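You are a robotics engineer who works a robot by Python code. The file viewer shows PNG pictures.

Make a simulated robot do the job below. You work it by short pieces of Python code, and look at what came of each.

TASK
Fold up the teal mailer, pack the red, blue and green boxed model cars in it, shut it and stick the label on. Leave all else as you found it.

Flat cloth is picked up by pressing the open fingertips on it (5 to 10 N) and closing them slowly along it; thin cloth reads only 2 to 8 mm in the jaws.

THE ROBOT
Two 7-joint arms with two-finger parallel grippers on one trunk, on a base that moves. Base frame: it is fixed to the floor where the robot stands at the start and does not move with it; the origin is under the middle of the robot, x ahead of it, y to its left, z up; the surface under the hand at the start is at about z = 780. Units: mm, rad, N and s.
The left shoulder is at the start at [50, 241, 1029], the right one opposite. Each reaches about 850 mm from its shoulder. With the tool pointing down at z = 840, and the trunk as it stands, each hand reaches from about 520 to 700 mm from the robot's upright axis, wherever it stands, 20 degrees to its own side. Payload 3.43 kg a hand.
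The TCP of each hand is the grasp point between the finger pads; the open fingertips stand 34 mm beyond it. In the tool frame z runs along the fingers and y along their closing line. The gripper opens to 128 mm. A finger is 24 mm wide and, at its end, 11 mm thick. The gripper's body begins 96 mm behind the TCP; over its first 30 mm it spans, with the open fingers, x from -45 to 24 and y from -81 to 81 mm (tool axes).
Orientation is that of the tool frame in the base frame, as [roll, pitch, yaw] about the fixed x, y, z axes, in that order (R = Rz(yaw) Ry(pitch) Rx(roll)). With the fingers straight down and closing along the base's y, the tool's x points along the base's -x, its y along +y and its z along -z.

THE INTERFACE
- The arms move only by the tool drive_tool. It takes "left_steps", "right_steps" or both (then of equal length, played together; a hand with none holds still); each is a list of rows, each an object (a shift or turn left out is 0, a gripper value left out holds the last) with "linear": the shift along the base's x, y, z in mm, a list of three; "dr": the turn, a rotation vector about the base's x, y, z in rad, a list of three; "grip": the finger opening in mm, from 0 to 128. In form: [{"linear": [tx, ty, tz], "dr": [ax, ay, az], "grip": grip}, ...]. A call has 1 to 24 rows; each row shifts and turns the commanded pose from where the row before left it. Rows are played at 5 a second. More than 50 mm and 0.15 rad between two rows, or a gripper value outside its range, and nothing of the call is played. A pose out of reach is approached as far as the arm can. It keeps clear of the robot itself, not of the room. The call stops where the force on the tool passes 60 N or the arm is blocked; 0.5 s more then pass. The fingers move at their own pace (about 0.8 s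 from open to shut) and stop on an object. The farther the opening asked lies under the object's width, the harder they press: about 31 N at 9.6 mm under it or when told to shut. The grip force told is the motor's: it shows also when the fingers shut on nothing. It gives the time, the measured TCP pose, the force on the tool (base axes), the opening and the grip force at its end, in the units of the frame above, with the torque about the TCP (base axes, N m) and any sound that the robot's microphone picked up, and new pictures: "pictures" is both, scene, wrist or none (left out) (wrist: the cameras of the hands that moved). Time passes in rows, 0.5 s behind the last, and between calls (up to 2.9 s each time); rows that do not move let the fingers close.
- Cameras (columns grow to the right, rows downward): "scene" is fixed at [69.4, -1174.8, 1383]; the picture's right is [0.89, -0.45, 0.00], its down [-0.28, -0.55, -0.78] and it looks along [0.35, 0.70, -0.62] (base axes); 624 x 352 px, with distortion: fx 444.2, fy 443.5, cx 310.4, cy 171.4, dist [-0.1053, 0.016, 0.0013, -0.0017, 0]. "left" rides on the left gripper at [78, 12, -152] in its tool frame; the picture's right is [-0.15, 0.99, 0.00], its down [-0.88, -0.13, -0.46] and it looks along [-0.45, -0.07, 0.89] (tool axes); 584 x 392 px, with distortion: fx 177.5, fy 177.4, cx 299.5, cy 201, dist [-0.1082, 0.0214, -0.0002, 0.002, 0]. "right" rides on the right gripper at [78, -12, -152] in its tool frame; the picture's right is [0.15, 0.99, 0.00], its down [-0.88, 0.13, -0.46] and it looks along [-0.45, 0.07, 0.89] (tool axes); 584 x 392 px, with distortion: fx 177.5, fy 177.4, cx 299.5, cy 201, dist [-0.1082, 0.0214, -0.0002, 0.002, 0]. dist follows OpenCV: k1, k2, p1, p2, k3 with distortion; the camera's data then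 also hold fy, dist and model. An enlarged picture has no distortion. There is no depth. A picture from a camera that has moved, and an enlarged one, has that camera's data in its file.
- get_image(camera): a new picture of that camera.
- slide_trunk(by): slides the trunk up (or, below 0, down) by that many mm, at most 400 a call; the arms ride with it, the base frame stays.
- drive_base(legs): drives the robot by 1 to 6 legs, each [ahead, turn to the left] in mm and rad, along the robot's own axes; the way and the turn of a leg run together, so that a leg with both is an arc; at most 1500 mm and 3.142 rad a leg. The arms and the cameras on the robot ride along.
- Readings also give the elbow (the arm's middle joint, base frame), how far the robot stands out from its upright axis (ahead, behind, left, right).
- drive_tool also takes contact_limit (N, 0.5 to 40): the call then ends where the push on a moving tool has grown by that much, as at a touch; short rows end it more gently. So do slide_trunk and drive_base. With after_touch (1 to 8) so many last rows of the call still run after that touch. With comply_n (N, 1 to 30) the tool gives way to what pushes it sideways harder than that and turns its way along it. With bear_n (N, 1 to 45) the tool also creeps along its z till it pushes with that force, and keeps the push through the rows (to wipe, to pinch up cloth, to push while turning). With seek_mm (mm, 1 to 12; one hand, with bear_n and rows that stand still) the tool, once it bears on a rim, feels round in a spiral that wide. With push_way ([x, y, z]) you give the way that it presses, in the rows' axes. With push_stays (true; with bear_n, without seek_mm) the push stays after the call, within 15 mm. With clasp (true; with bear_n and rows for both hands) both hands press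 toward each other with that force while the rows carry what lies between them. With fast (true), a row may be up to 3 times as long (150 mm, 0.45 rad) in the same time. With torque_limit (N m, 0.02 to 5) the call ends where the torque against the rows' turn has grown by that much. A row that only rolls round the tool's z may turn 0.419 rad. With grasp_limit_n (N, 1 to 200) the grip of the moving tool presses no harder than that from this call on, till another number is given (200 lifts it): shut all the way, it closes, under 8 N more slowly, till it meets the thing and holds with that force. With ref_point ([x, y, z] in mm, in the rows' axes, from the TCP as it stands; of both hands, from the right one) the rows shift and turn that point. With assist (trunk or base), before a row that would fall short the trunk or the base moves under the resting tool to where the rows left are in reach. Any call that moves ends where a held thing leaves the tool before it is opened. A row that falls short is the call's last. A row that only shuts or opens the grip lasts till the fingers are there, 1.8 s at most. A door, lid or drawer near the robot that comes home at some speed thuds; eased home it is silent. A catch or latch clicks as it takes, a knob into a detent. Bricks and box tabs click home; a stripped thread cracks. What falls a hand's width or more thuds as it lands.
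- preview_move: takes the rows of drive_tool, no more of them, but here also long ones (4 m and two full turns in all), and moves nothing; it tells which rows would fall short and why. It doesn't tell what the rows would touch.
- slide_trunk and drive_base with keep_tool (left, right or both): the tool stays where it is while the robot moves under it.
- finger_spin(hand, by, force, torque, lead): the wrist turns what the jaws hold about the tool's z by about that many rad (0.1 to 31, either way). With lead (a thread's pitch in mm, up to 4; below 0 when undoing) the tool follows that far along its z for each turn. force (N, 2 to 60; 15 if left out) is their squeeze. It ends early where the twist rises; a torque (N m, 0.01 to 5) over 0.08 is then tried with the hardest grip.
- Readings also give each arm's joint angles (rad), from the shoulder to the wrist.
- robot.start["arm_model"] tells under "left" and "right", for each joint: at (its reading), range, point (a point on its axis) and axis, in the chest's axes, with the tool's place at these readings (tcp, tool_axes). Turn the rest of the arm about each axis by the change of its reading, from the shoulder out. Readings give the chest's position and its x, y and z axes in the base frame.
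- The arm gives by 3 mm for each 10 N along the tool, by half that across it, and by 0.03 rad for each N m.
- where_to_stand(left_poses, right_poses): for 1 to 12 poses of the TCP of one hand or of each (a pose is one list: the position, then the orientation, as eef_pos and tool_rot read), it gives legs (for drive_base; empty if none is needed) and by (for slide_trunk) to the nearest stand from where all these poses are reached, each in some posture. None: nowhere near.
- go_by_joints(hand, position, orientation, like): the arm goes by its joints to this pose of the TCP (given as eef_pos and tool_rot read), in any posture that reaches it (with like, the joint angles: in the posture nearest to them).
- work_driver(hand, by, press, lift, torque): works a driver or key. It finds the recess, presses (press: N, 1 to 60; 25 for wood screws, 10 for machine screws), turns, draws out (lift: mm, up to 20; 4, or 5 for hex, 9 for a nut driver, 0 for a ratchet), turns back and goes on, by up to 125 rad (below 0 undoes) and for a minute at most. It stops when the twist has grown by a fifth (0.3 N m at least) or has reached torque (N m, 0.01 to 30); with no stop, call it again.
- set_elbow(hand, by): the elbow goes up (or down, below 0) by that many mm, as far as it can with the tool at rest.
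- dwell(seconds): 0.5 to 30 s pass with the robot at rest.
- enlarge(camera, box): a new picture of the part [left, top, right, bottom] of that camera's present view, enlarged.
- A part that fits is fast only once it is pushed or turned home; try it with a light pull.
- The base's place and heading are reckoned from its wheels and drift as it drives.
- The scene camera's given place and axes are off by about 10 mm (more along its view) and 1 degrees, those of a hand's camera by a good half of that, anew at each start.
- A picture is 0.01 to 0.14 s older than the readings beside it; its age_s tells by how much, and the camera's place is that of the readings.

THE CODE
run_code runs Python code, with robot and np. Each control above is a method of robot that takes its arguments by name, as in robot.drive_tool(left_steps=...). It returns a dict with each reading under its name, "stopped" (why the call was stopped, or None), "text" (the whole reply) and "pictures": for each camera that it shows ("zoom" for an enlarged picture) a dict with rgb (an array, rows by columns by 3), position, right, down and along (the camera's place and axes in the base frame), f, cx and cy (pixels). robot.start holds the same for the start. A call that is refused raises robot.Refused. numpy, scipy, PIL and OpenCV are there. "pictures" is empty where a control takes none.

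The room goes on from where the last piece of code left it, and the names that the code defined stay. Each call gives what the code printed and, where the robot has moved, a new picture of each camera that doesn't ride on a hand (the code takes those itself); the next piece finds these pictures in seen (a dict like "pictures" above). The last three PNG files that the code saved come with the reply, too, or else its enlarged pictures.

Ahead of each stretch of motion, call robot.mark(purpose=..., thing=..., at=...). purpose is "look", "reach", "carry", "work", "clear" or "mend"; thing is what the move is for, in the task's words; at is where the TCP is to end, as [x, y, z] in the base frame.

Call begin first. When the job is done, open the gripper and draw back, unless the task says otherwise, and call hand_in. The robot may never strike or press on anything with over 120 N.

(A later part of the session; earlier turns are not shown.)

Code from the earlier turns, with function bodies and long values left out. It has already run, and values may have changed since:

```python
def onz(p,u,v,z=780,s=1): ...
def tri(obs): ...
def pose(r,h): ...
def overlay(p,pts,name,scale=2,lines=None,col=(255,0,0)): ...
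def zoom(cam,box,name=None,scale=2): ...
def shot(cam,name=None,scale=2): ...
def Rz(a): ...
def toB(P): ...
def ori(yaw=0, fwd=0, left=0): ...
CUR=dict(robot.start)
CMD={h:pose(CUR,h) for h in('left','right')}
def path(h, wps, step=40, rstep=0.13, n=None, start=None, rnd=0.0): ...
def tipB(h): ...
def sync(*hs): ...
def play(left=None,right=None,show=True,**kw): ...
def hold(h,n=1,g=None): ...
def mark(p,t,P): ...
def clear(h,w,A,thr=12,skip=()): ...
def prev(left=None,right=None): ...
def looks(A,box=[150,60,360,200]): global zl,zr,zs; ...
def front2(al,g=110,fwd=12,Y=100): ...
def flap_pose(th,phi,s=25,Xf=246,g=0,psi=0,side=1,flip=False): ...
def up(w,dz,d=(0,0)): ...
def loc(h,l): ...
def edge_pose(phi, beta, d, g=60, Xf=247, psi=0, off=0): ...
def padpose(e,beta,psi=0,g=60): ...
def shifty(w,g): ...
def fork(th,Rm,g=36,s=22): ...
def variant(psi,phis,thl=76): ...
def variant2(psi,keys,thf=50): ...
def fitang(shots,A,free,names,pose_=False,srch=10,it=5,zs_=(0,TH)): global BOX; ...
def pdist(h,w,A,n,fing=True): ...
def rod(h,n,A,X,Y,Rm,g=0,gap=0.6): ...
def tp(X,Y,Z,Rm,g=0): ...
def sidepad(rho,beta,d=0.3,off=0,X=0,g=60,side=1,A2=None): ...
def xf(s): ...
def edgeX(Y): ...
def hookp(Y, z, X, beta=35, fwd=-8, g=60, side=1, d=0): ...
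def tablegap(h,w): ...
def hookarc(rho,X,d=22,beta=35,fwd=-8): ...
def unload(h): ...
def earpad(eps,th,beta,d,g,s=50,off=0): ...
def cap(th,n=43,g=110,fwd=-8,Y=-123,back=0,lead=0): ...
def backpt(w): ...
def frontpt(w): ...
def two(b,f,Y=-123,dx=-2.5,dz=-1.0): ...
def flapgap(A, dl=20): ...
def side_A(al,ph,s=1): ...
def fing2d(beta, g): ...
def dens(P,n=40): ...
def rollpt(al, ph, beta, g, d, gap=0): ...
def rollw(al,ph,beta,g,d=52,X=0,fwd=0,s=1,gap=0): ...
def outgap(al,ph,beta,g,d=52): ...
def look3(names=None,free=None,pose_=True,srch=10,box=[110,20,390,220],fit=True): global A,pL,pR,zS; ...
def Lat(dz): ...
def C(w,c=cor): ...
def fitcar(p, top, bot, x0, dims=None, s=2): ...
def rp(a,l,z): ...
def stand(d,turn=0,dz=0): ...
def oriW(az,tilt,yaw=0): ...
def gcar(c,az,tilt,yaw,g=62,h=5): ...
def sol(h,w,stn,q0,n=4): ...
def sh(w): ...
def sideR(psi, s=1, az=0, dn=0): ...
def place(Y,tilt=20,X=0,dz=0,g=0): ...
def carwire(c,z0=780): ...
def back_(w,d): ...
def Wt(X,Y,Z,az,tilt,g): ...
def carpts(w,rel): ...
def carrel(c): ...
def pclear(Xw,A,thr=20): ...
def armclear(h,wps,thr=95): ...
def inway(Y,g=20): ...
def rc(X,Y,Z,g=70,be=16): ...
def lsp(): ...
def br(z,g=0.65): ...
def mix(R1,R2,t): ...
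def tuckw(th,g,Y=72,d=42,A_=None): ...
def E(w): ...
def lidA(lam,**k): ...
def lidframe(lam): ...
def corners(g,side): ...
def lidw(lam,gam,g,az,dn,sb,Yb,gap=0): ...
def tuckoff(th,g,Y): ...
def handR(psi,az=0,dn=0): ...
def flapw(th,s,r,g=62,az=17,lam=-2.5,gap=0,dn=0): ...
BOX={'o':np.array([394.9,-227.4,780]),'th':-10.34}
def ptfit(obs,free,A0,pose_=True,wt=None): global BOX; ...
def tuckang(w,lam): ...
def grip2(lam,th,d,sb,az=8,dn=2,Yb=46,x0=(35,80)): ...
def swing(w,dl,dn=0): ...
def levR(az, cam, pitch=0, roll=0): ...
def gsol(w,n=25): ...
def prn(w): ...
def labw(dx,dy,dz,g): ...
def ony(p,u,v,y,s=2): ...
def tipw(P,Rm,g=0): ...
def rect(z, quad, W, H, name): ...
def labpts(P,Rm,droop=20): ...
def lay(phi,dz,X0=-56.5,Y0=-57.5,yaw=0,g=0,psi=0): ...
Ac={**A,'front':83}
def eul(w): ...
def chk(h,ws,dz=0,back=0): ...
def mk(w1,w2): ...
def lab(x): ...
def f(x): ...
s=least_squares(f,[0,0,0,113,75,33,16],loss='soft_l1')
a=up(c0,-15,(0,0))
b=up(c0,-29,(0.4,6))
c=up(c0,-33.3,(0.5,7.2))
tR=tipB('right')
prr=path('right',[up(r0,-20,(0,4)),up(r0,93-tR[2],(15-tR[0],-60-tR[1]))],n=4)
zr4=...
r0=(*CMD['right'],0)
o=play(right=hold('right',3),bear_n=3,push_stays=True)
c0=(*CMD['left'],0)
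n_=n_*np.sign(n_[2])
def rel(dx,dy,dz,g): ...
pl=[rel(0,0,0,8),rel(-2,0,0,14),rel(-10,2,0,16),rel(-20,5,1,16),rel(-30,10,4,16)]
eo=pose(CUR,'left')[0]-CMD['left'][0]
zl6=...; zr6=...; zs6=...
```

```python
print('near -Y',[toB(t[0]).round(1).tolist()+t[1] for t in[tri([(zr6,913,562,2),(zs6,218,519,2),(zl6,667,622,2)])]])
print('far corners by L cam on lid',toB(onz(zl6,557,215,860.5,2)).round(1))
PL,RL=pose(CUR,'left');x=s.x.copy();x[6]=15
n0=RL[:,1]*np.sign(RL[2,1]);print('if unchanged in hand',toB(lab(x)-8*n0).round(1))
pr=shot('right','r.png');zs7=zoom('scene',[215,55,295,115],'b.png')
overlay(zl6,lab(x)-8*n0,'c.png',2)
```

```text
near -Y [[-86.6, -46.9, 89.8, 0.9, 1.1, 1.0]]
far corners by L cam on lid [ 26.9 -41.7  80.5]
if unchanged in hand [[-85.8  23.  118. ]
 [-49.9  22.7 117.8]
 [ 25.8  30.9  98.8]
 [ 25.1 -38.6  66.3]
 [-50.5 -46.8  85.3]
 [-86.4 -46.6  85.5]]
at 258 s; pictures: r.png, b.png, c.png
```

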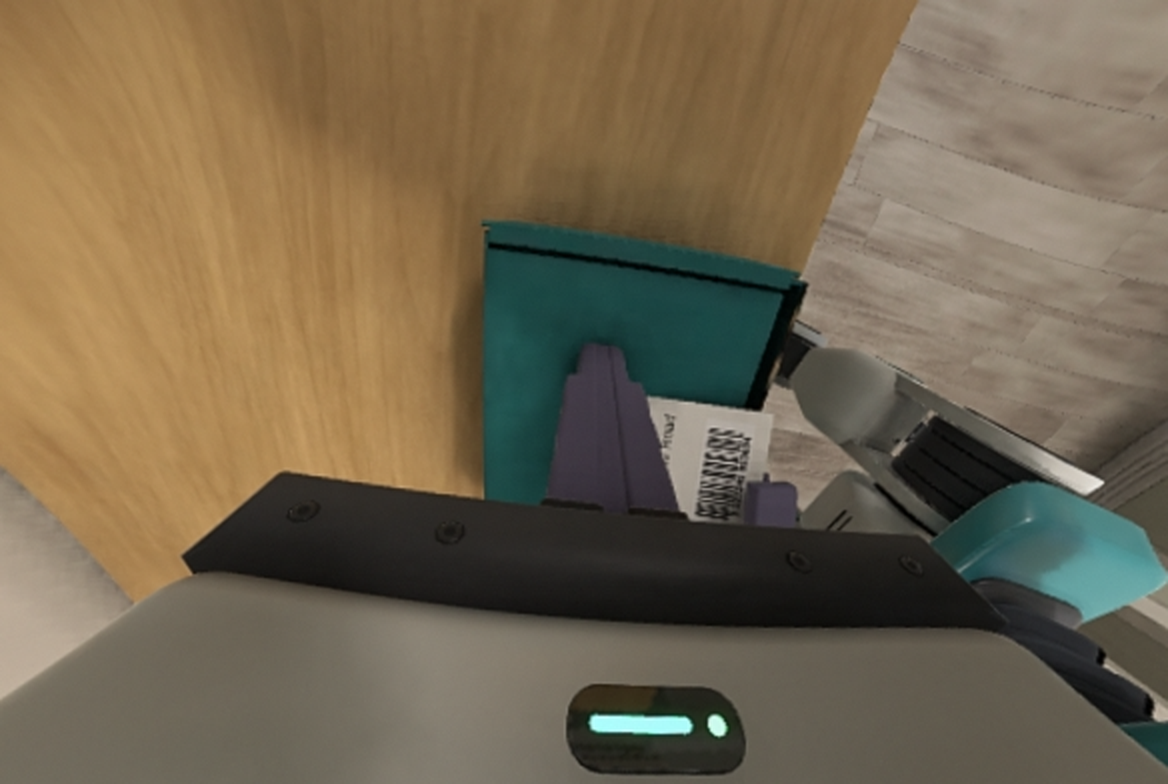

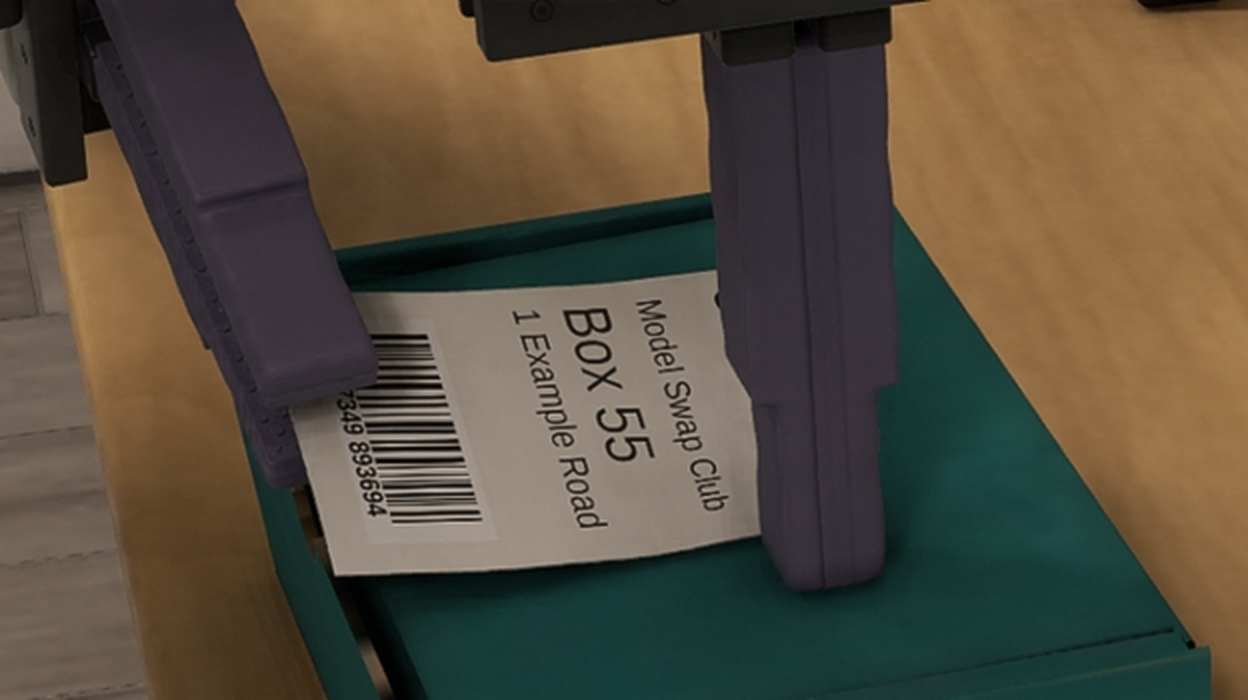

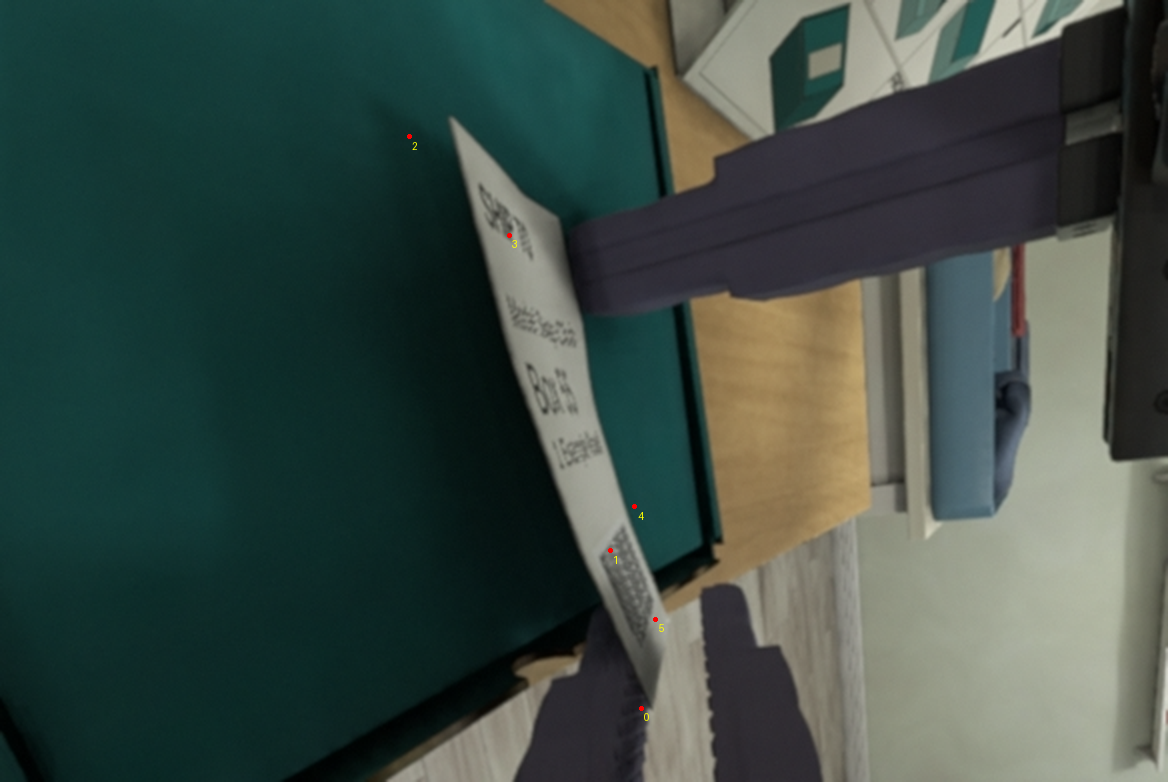

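```python
sync('right')
tR=tipB('right');r0=(CMD['right'][0]-[0,0,3],ori(90,0,0),0)
pl=hold('left',4,0)+path('left',[up(c0,7,(-12,3)),up(c0,1.0,(1,0))],n=4,start=(*CMD['left'],0))
prr=path('right',[up(r0,30,(4,0))],n=3);prr+=[prr[-1]]
prr+=path('right',[up(r0,32,(20,18)),up(r0,107-tR[2],(43-tR[0],-26-tR[1]))],n=4,start=prr[-1])
if prev(left=pl,right=prr):
    mark('mend','label',pl[-1][0]);play(left=pl,right=prr)
    zr8=zoom('right',[235,90,425,250],'a.png');zs8=zoom('scene',[225,60,305,120],'b.png');zl8=zoom('left',[200,50,360,220],'c.png')
```

```text
8 rows: every row is in reach
t 260.4 stopped: None
  left tipB [-50.4 -24.   98.2] F [-0.1, 0.5, 0.7] M [0.0, 0.0, -0.01] open 0.3 10.9 err [-2.4 -0.7  0.4] 0.006
  right tipB [ 43.5 -26.4 102.5] F [0.2, -0.1, -0.8] M [0.02, -0.01, 0.01] open 0.2 14.6 err [ 0.6 -0.2 -1.5] 0.008
  > left joints allow a turn about the tool's z of: [3.665, -1.745]
  > right joints allow a turn about the tool's z of: [3.665, -2.443]
  > stops so far: 1, the hardest at 74 N
at 260 s; pictures: scene, a.png, b.png, c.png
```

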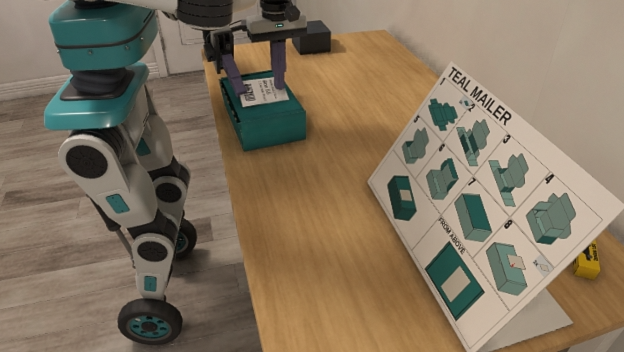

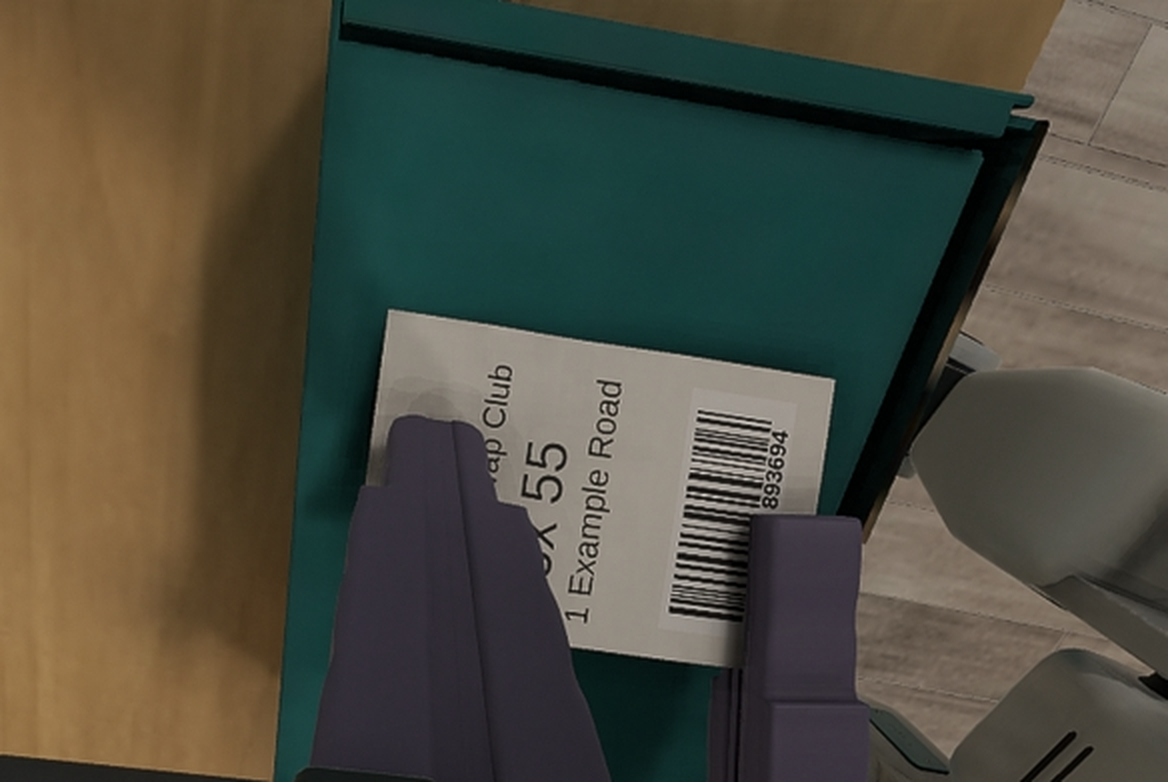

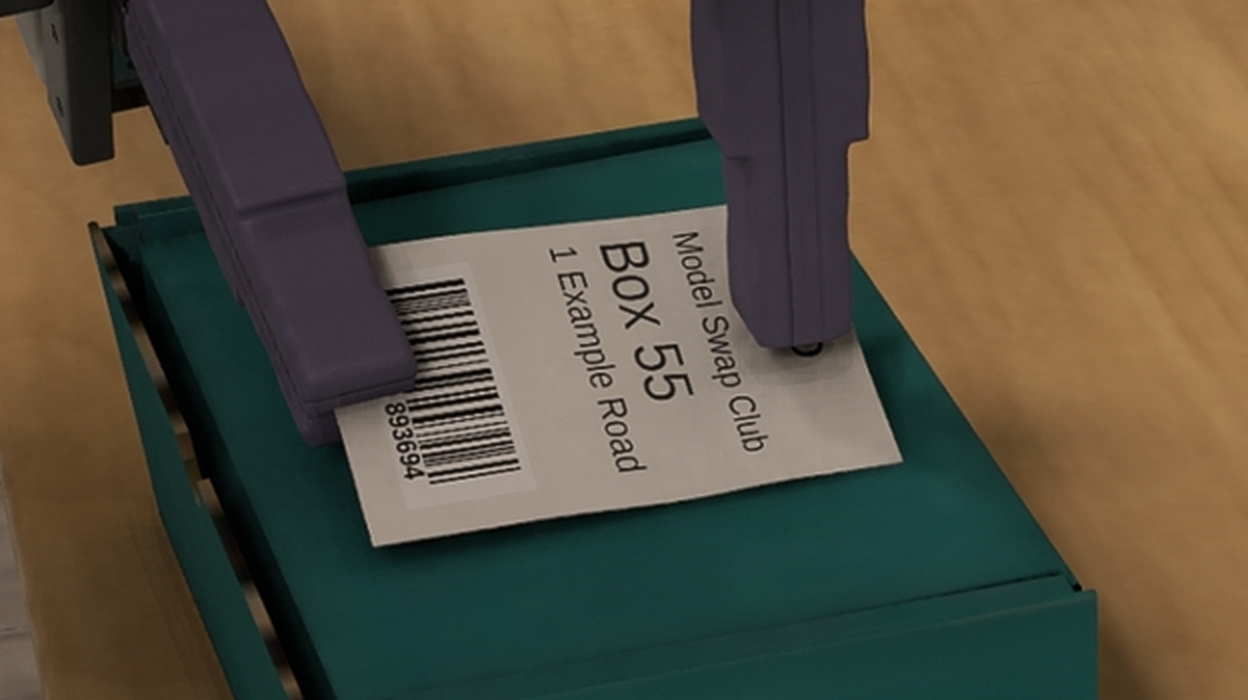

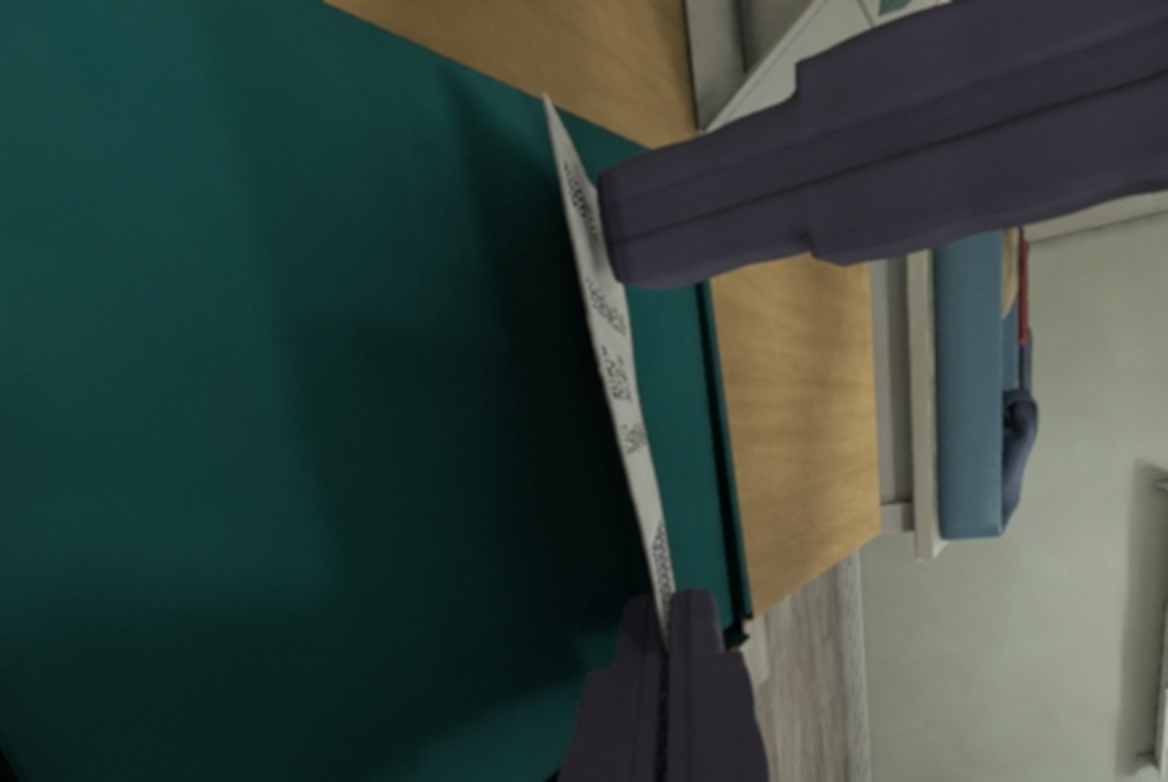

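```python
print([toB(onz(zr8,*uv,z,2)).round(1) for uv,z in(((388,309),860.7),((835,379),862),((335,38),860),((984,152),860))])
print(tri([(zr8,388,309,2),(zs8,902,461,2)])[1],toB(tri([(zr8,388,309,2),(zs8,902,461,2)])[0]).round(1),toB(tri([(zr8,835,379,2),(zs8,373,546,2)])[0]).round(1))
c0=(*CMD['left'],0);r0=(*CMD['right'],0)
pl=[rel(0,0,0,0),rel(0,0,0,10),rel(0,0,-0.5,20),rel(0,0,-1,26),rel(0,0,-1,26),rel(0,0,-1,26),rel(0,0,-1,26),rel(0,0,-1,26)]
pl=[(w[0],w[1],g) for w,g in zip(pl,(8,18,26,26,26,26,26,26))]   # jaws lag the arm by about a row
prr=[up(r0,dz,(0,dy)) for dz,dy in((0,0),(-1,0),(-3,0.6),(-7,1.8),(-11,2.7),(-15,3.3),(-18,3.6),(-20,3.7))]
if prev(left=pl,right=prr):
    mark('work','label',prr[-1][0]);play(left=pl,right=prr)
    zr9=zoom('right',[235,90,425,250],'a.png');zs9=zoom('scene',[225,60,305,120],'b.png');zl9=zoom('left',[200,50,360,220],'c.png')
```

```text
[array([ 58.4, -56.8,  80.7]), array([-56.7, -55.8,  82. ]), array([  76.3, -110.9,   80. ]), array([ -72.2, -110.5,   80. ])]
[0.9, 0.9] [ 57.5 -57.   83. ] [-56.2 -55.9  83.5]
8 rows: every row is in reach
t 262.8 stopped: None
  left tipB [-49.4 -29.8 109.5] F [-0.1, -0.4, -0.5] M [0.03, -0.01, -0.02] open 25.5 0.0 err [-1.4 -1.1  0.9] 0.007
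  right tipB [ 42.3 -20.6  83. ] F [0.3, 0.2, 0.4] M [-0.01, 0.01, -0.05] open 0.2 14.6 err [-0.4  2.  -1. ] 0.008
  > left joints allow a turn about the tool's z of: [3.665, -1.571]
  > right joints allow a turn about the tool's z of: [3.84, -2.443]
  > stops so far: 1, the hardest at 74 N
at 263 s; pictures: scene, a.png, b.png, c.png
```

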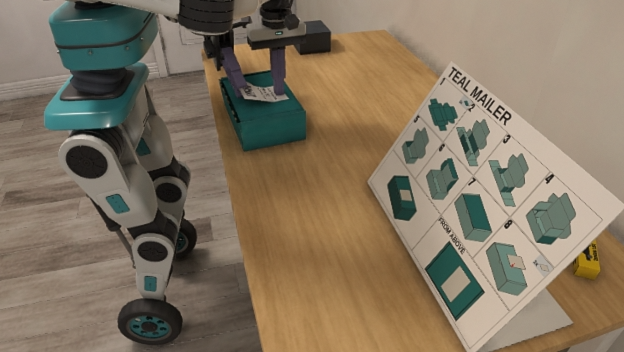

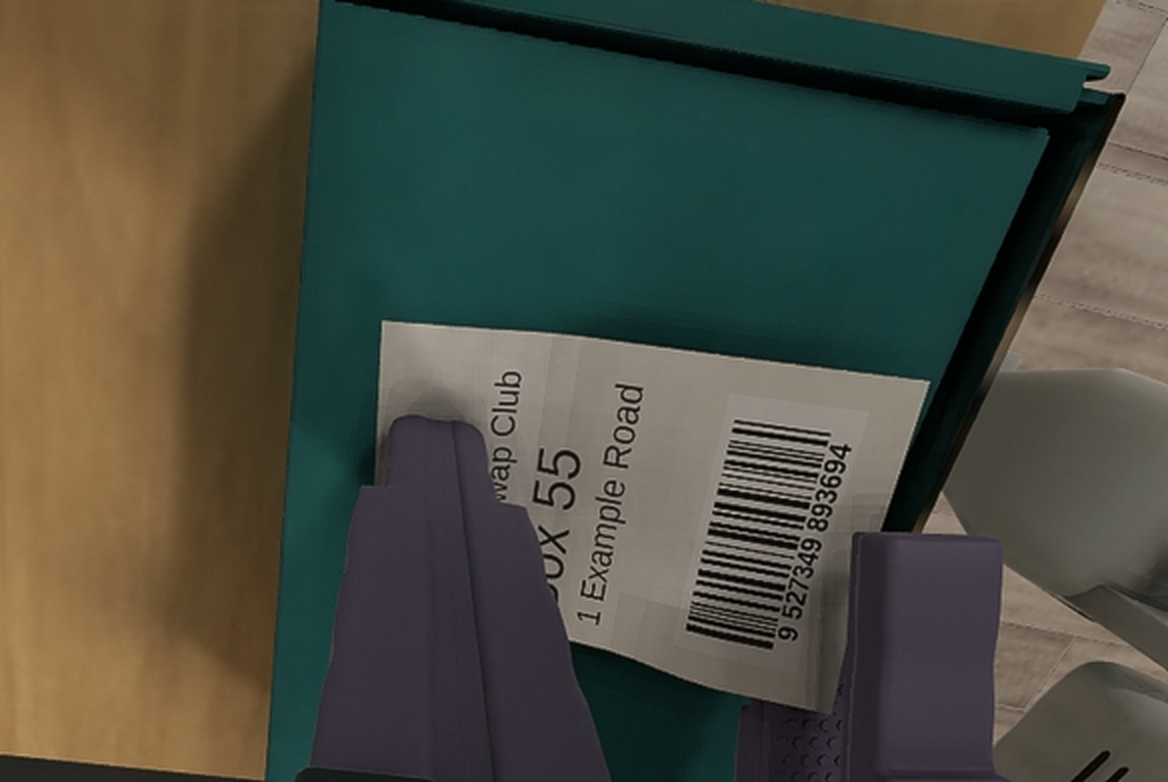

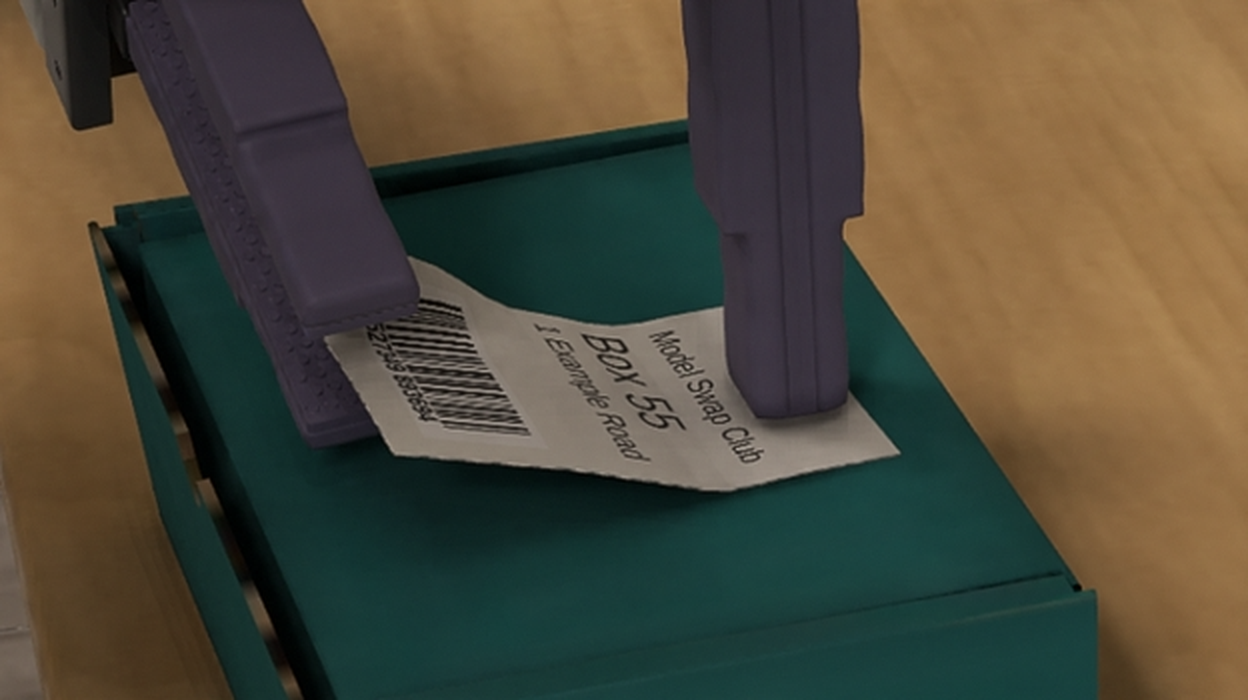

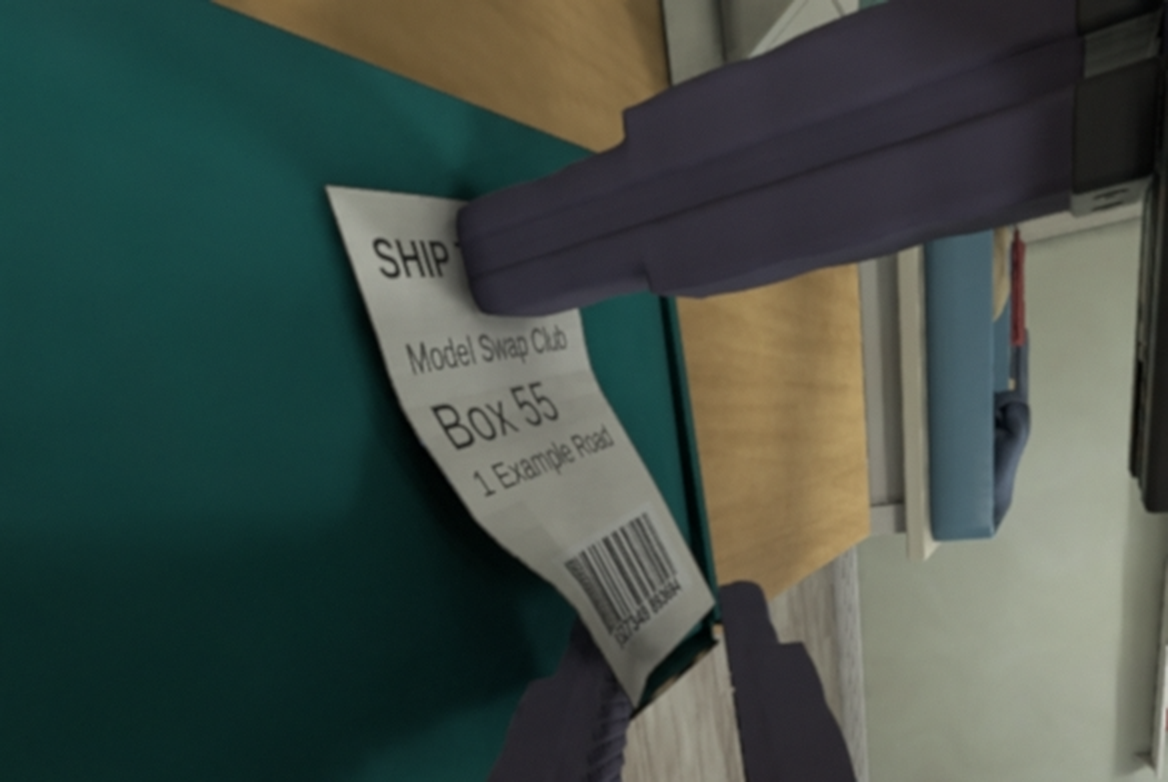

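```python
def T(*o):
    X,r=tri([(*a,2) for a in o]);return toB(X).round(1),r
print('far -Y',T((zr9,382,321),(zs9,899,454)),toB(onz(zr9,382,321,862,2)).round(1))
print('kink -Y',T((zr9,553,334),(zs9,728,490),(zl9,588,365)),toB(onz(zr9,540,332,862,2)).round(1))
print('near -Y',T((zr9,930,381),(zs9,394,455),(zl9,714,603)))
print('far +Y',toB(onz(zl9,326,185,861,2)).round(1),'kink +Y',T((zl9,405,412),(zs9,622,324)))
print('near +Y',T((zr9,832,712),(zl9,640,708)))
print('lid',toB(onz(zr9,1050,130,860,2)).round(1),toB(onz(zr9,330,6,860,2)).round(1))
```

```text
far -Y (array([ 57.5, -53.1,  82.7]), [0.4, 0.4]) [ 57.9 -53.1  82. ]
kink -Y (array([ 20.1, -55. ,  81.9]), [0.7, 1.0, 1.4]) [ 22.6 -55.6  82. ]
near -Y (array([-51.4, -61.8, 106.9]), [0.9, 0.2, 0.7])
far +Y [53.6 21.8 81. ] kink +Y (array([15.1, 20.9, 84.2]), [0.8, 0.8])
near +Y (array([-53.7,  11.8, 119.6]), [0.3, 0.3])
lid [ -73.5 -110.    80. ] [  74.5 -109.7   80. ]
at 263 s; pictures: none, as the robot has not moved
```

```python
r0=(*CMD['right'],0)
prr=[(up(r0,-0.4*t,(1.5*t,-5*t))[0],Rz(-3*t)@r0[1],0) for t in(0.5,1)]
mark('work','label',prr[-1][0]);play(right=prr)
zr9=zoom('right',[235,90,425,250],'a.png');zs9=zoom('scene',[225,60,305,120],'b.png');zl9=zoom('left',[200,50,360,220],'c.png')
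```

```text
t 263.6 stopped: None
  left tipB [-49.2 -29.8 109.4] F [0.0, -0.7, -0.2] M [-0.01, -0.01, 0.02] open 25.5 0.1 err [-1.3 -1.1  0.8] 0.005
  right tipB [ 46.1 -26.9  83.6] F [0.7, -0.7, -0.7] M [0.02, 0.0, -0.02] open 0.2 13.9 err [1.5 0.5 0. ] 0.007
  > right joints allow a turn about the tool's z of: [3.665, -2.443]
  > stops so far: 1, the hardest at 74 N
at 264 s; pictures: scene, a.png, b.png, c.png
```

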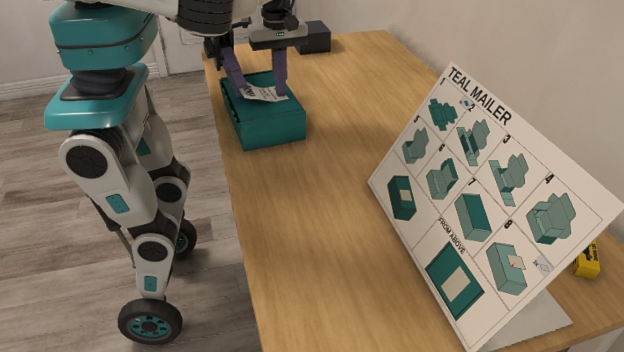

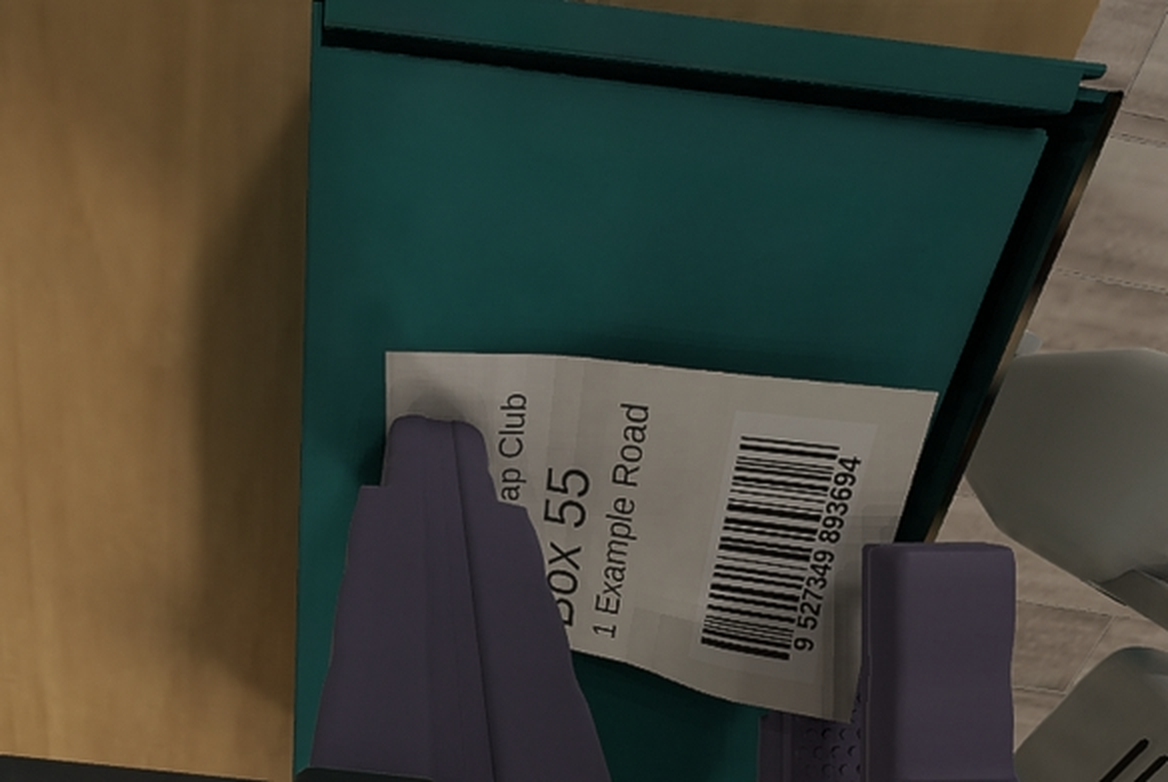

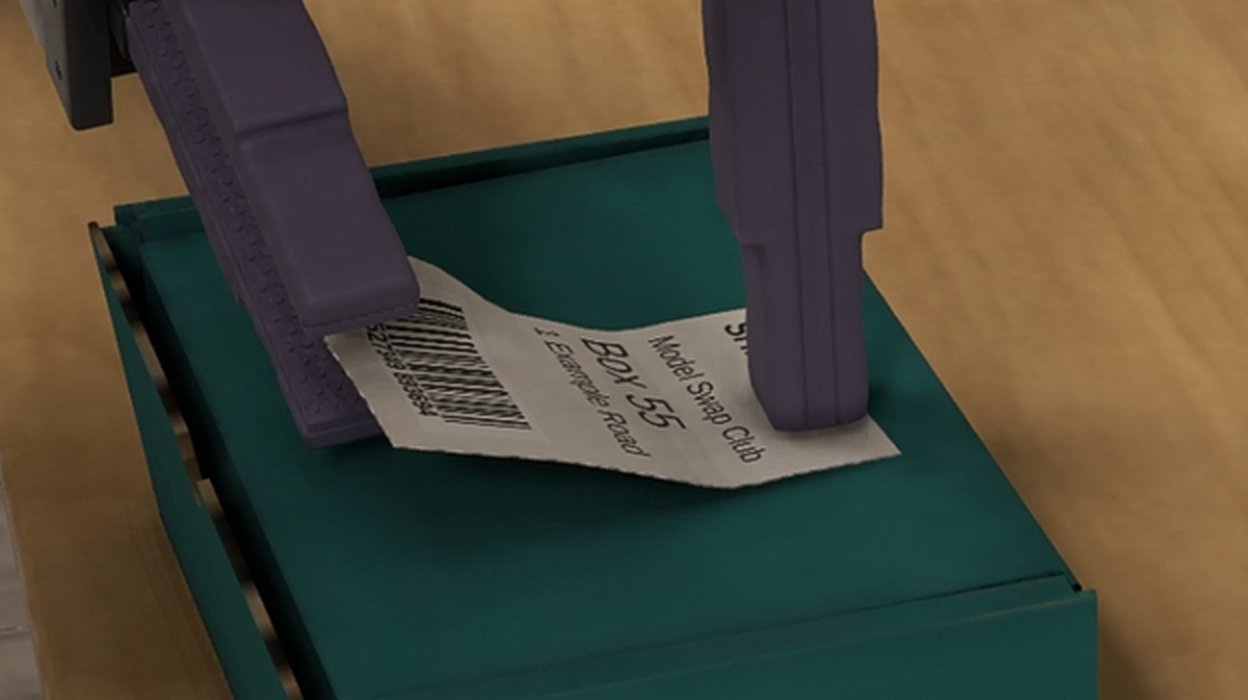

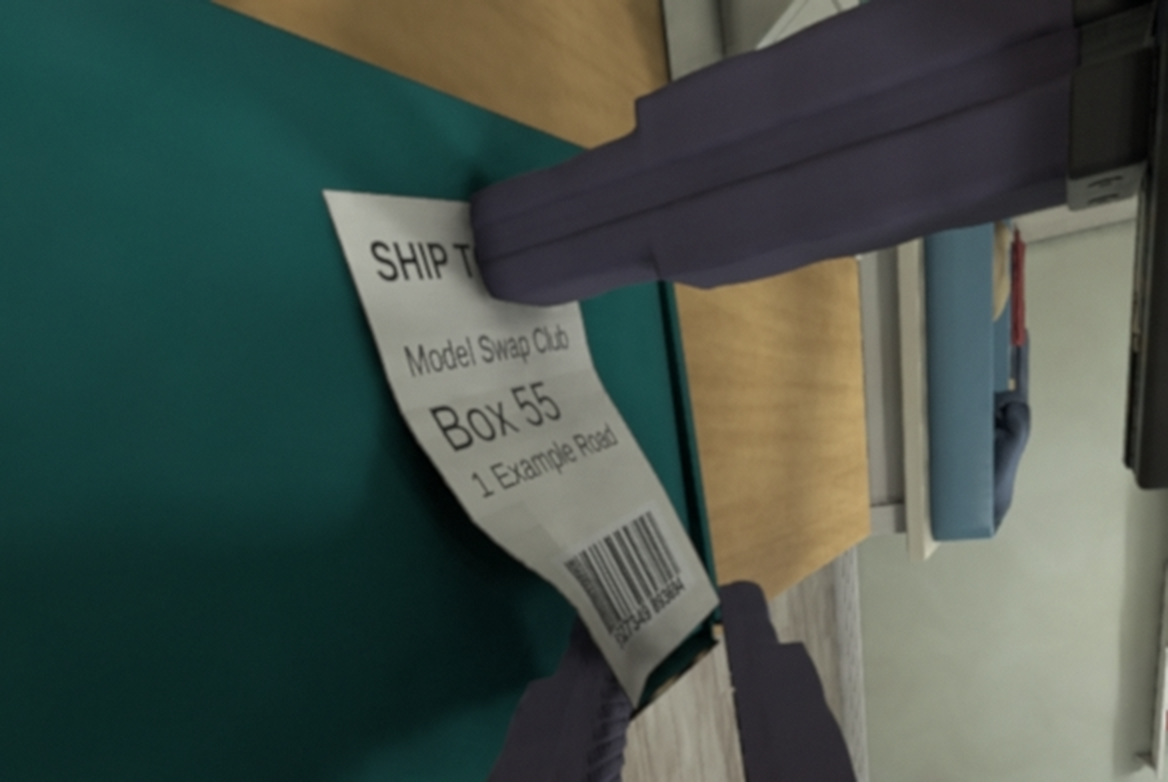

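```python
mark('work','label',CMD['right'][0]-[0,0,4])
o=play(right=hold('right',7),bear_n=10,push_stays=True)
if CUR['right_ft_force'][2]>7:
    c0=(*CMD['left'],26)
    pl=[up(c0,dz,d) for dz,d in((0,(-6,0)),(0,(-14,0)),(1,(-22,2)),(3,(-30,8)))]
    if prev(left=pl):
        mark('clear','label',pl[-1][0]);play(left=pl)
zr9=zoom('right',[235,90,425,250],'a.png');zs9=zoom('scene',[225,60,305,120],'b.png');zl9=zoom('left',[200,50,360,220],'c.png')
```

```text
t 265.4 stopped: None
  left tipB [-49.9 -29.7 109.8] F [0.2, -0.1, -0.7] M [0.03, 0.03, -0.01] open 25.5 0.0 err [-1.9 -0.9  1.1] 0.006
  right tipB [ 45.7 -27.2  82.3] F [-2.3, -1.7, 10.0] M [0.03, 0.0, 0.03] open 0.2 14.0 err [ 1.   0.3 -1.3] 0.009
  > left_mean force: [-0.08, -0.01, 0.0]
  > right_mean force: [-1.83, -1.1, 8.77]
  > right joints allow a turn about the tool's z of: [3.84, -2.443]
  > stops so far: 1, the hardest at 74 N
4 rows: every row is in reach
t 267.3 stopped: None
  left tipB [-81.  -22.2 112.9] F [0.6, 0.2, -1.2] M [-0.01, -0.01, 0.03] open 25.5 0.0 err [-3.1 -1.3  1.2] 0.005
  right tipB [ 45.7 -27.2  82.3] F [-1.4, -1.5, 9.9] M [0.01, -0.01, -0.03] open 0.2 14.2 err [0. 0. 0.] 0.002
  > left joints allow a turn about the tool's z of: [3.491, -1.222]
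  > stops so far: 1, the hardest at 74 N
at 267 s; pictures: scene, a.png, b.png, c.png
```

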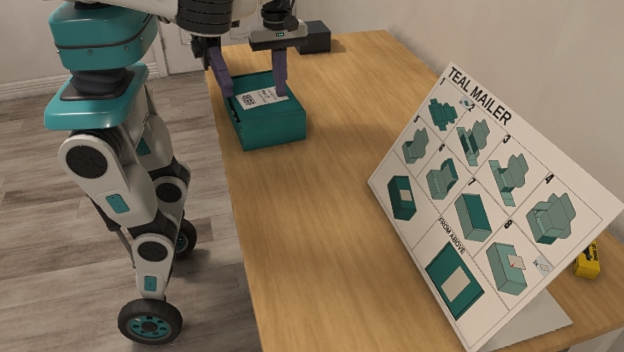

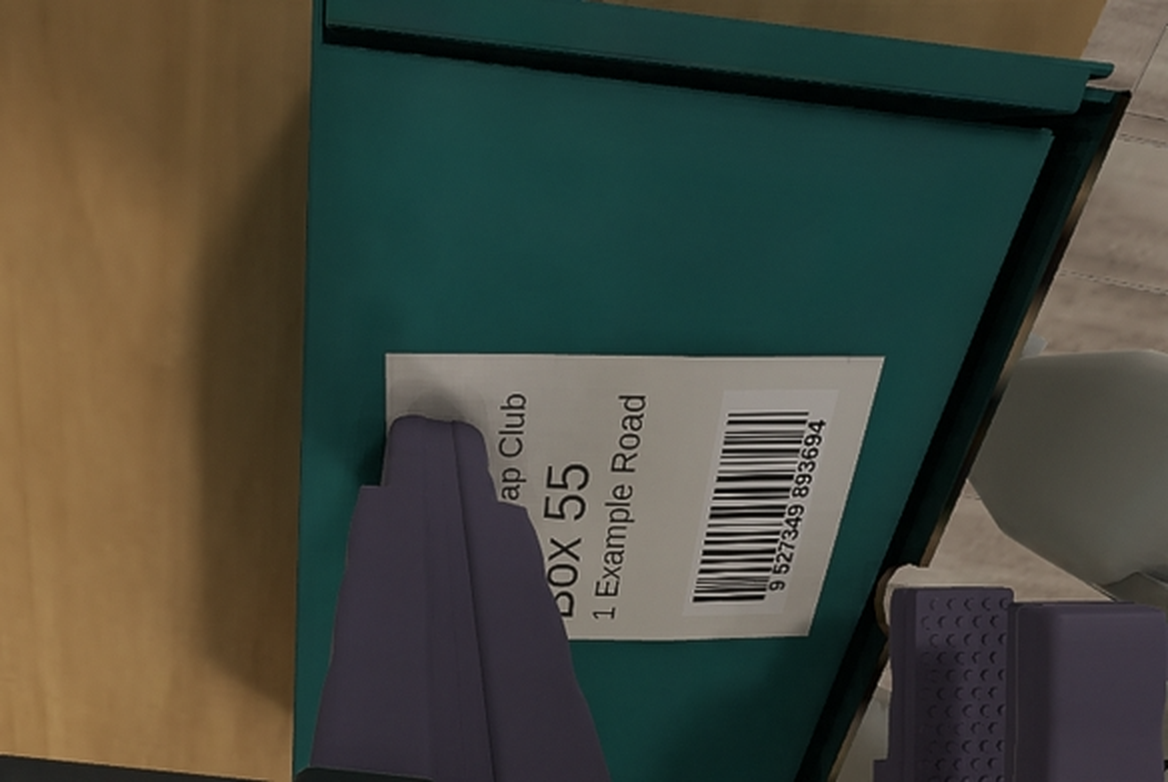

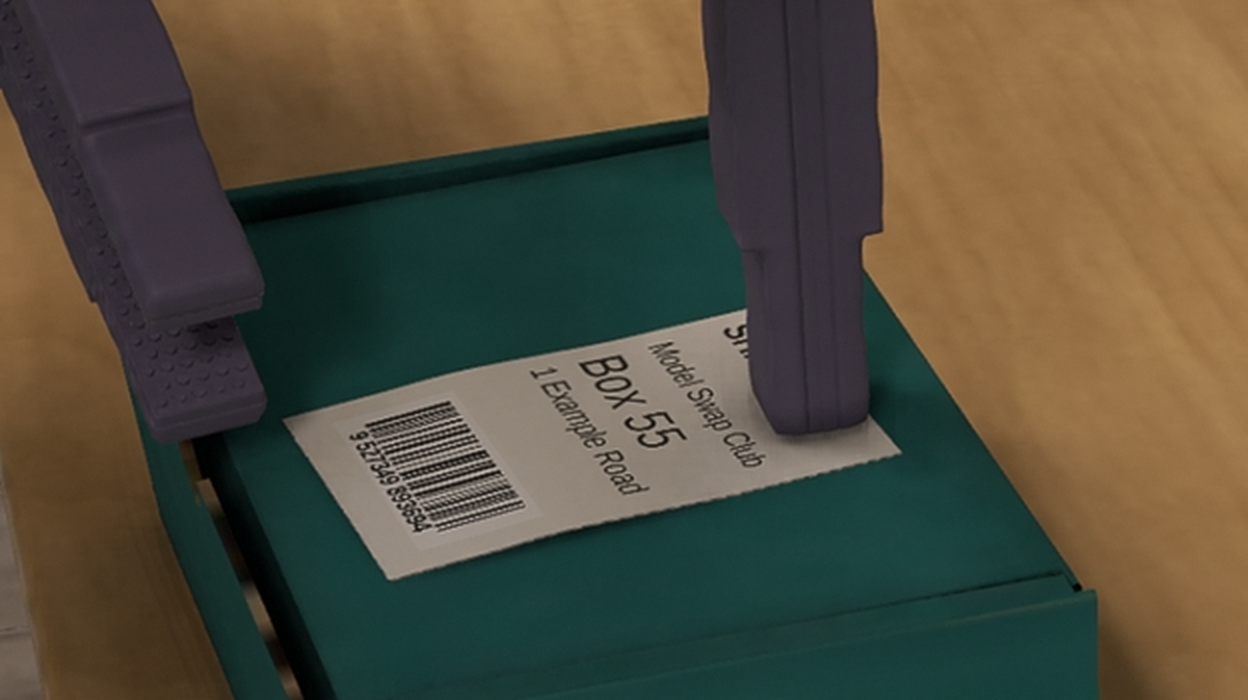

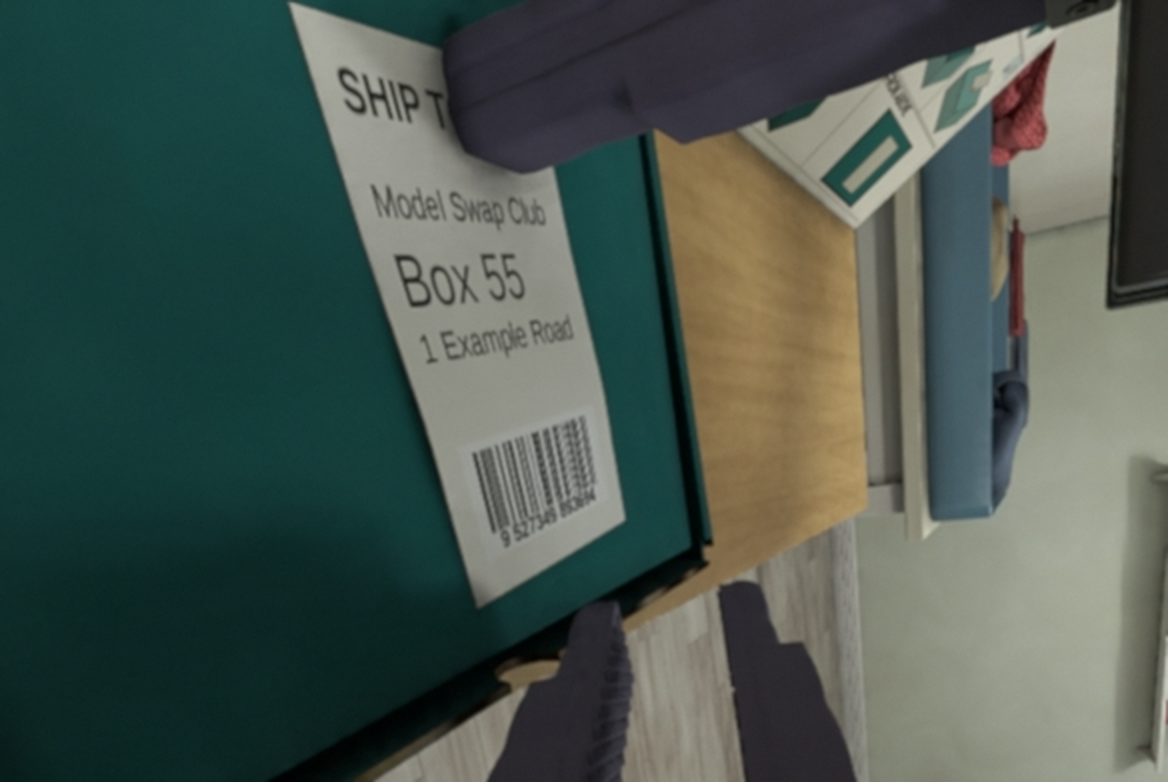

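```python
print('near -Y',T((zr9,885,357),(zs9,390,580),(zl9,625,519)),'near +Y',T((zr9,808,635),(zs9,283,420),(zl9,479,607)),'far -Y',T((zr9,386,353),(zs9,901,454)))
c0=(*CMD['left'],26)
wb1=(up(c0,22,(0,50))[0],c0[1],40);wb2=(up(c0,62,(25,185))[0],lay(18,0)[1],70)
pl=path('left',[wb1,wb2],step=42)
print([clear('left',w,Ac,10) for w in pl],prn(pl[-1]))
if prev(left=pl):
    mark('clear','label',pl[-1][0]);play(left=pl)
    sync('right');r0=(*CMD['right'],0)
    prr=[r0]+[up(r0,0,(-7*i,2*i)) for i in range(1,5)]
    mark('work','label',prr[-1][0]);o=play(right=prr,bear_n=6)
    zr9=zoom('right',[215,70,425,250],'a.png');zs10=zoom('scene',[225,60,305,120],'b.png')
```

```text
near -Y (array([-55.3, -63. ,  78.4]), [1.4, 0.9, 1.4]) near +Y (array([-61.9,  13. ,  77.8]), [1.1, 0.8, 1.0]) far -Y (array([ 57.3, -55.2,  83.8]), [0.4, 0.4])
[{}, {}, {}, {}, {}] (245, 226)
5 rows: every row is in reach
t 269.6 stopped: None
  left tipB [-55.2 159.9 177.3] F [-0.1, 0.1, 0.7] M [-0.01, 0.0, -0.01] open 70.2 0.1 err [-2.6 -2.7 -0.4] 0.007
  right tipB [ 45.8 -27.2  82.3] F [-2.2, -1.2, 10.9] M [0.05, -0.01, 0.02] open 0.2 14.6 err [0.1 0.  0. ] 0.0
  > left joints allow a turn about the tool's z of: [3.316, -4.712]
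  > stops so far: 1, the hardest at 74 N
t 271.0 stopped: None
  left tipB [-54.8 159.6 177.1] F [0.8, 0.2, -0.3] M [0.04, -0.01, 0.04] open 70.2 0.0 err [-2.2 -3.1 -0.5] 0.006
  right tipB [ 19.5 -18.2  81.2] F [1.8, -0.9, 5.0] M [0.0, -0.05, 0.03] open 0.2 14.2 err [ 1.6  0.7 -1.1] 0.006
  > right joints allow a turn about the tool's z of: [3.491, -2.443]
  > stops so far: 1, the hardest at 74 N
at 271 s; pictures: scene, a.png, b.png
```

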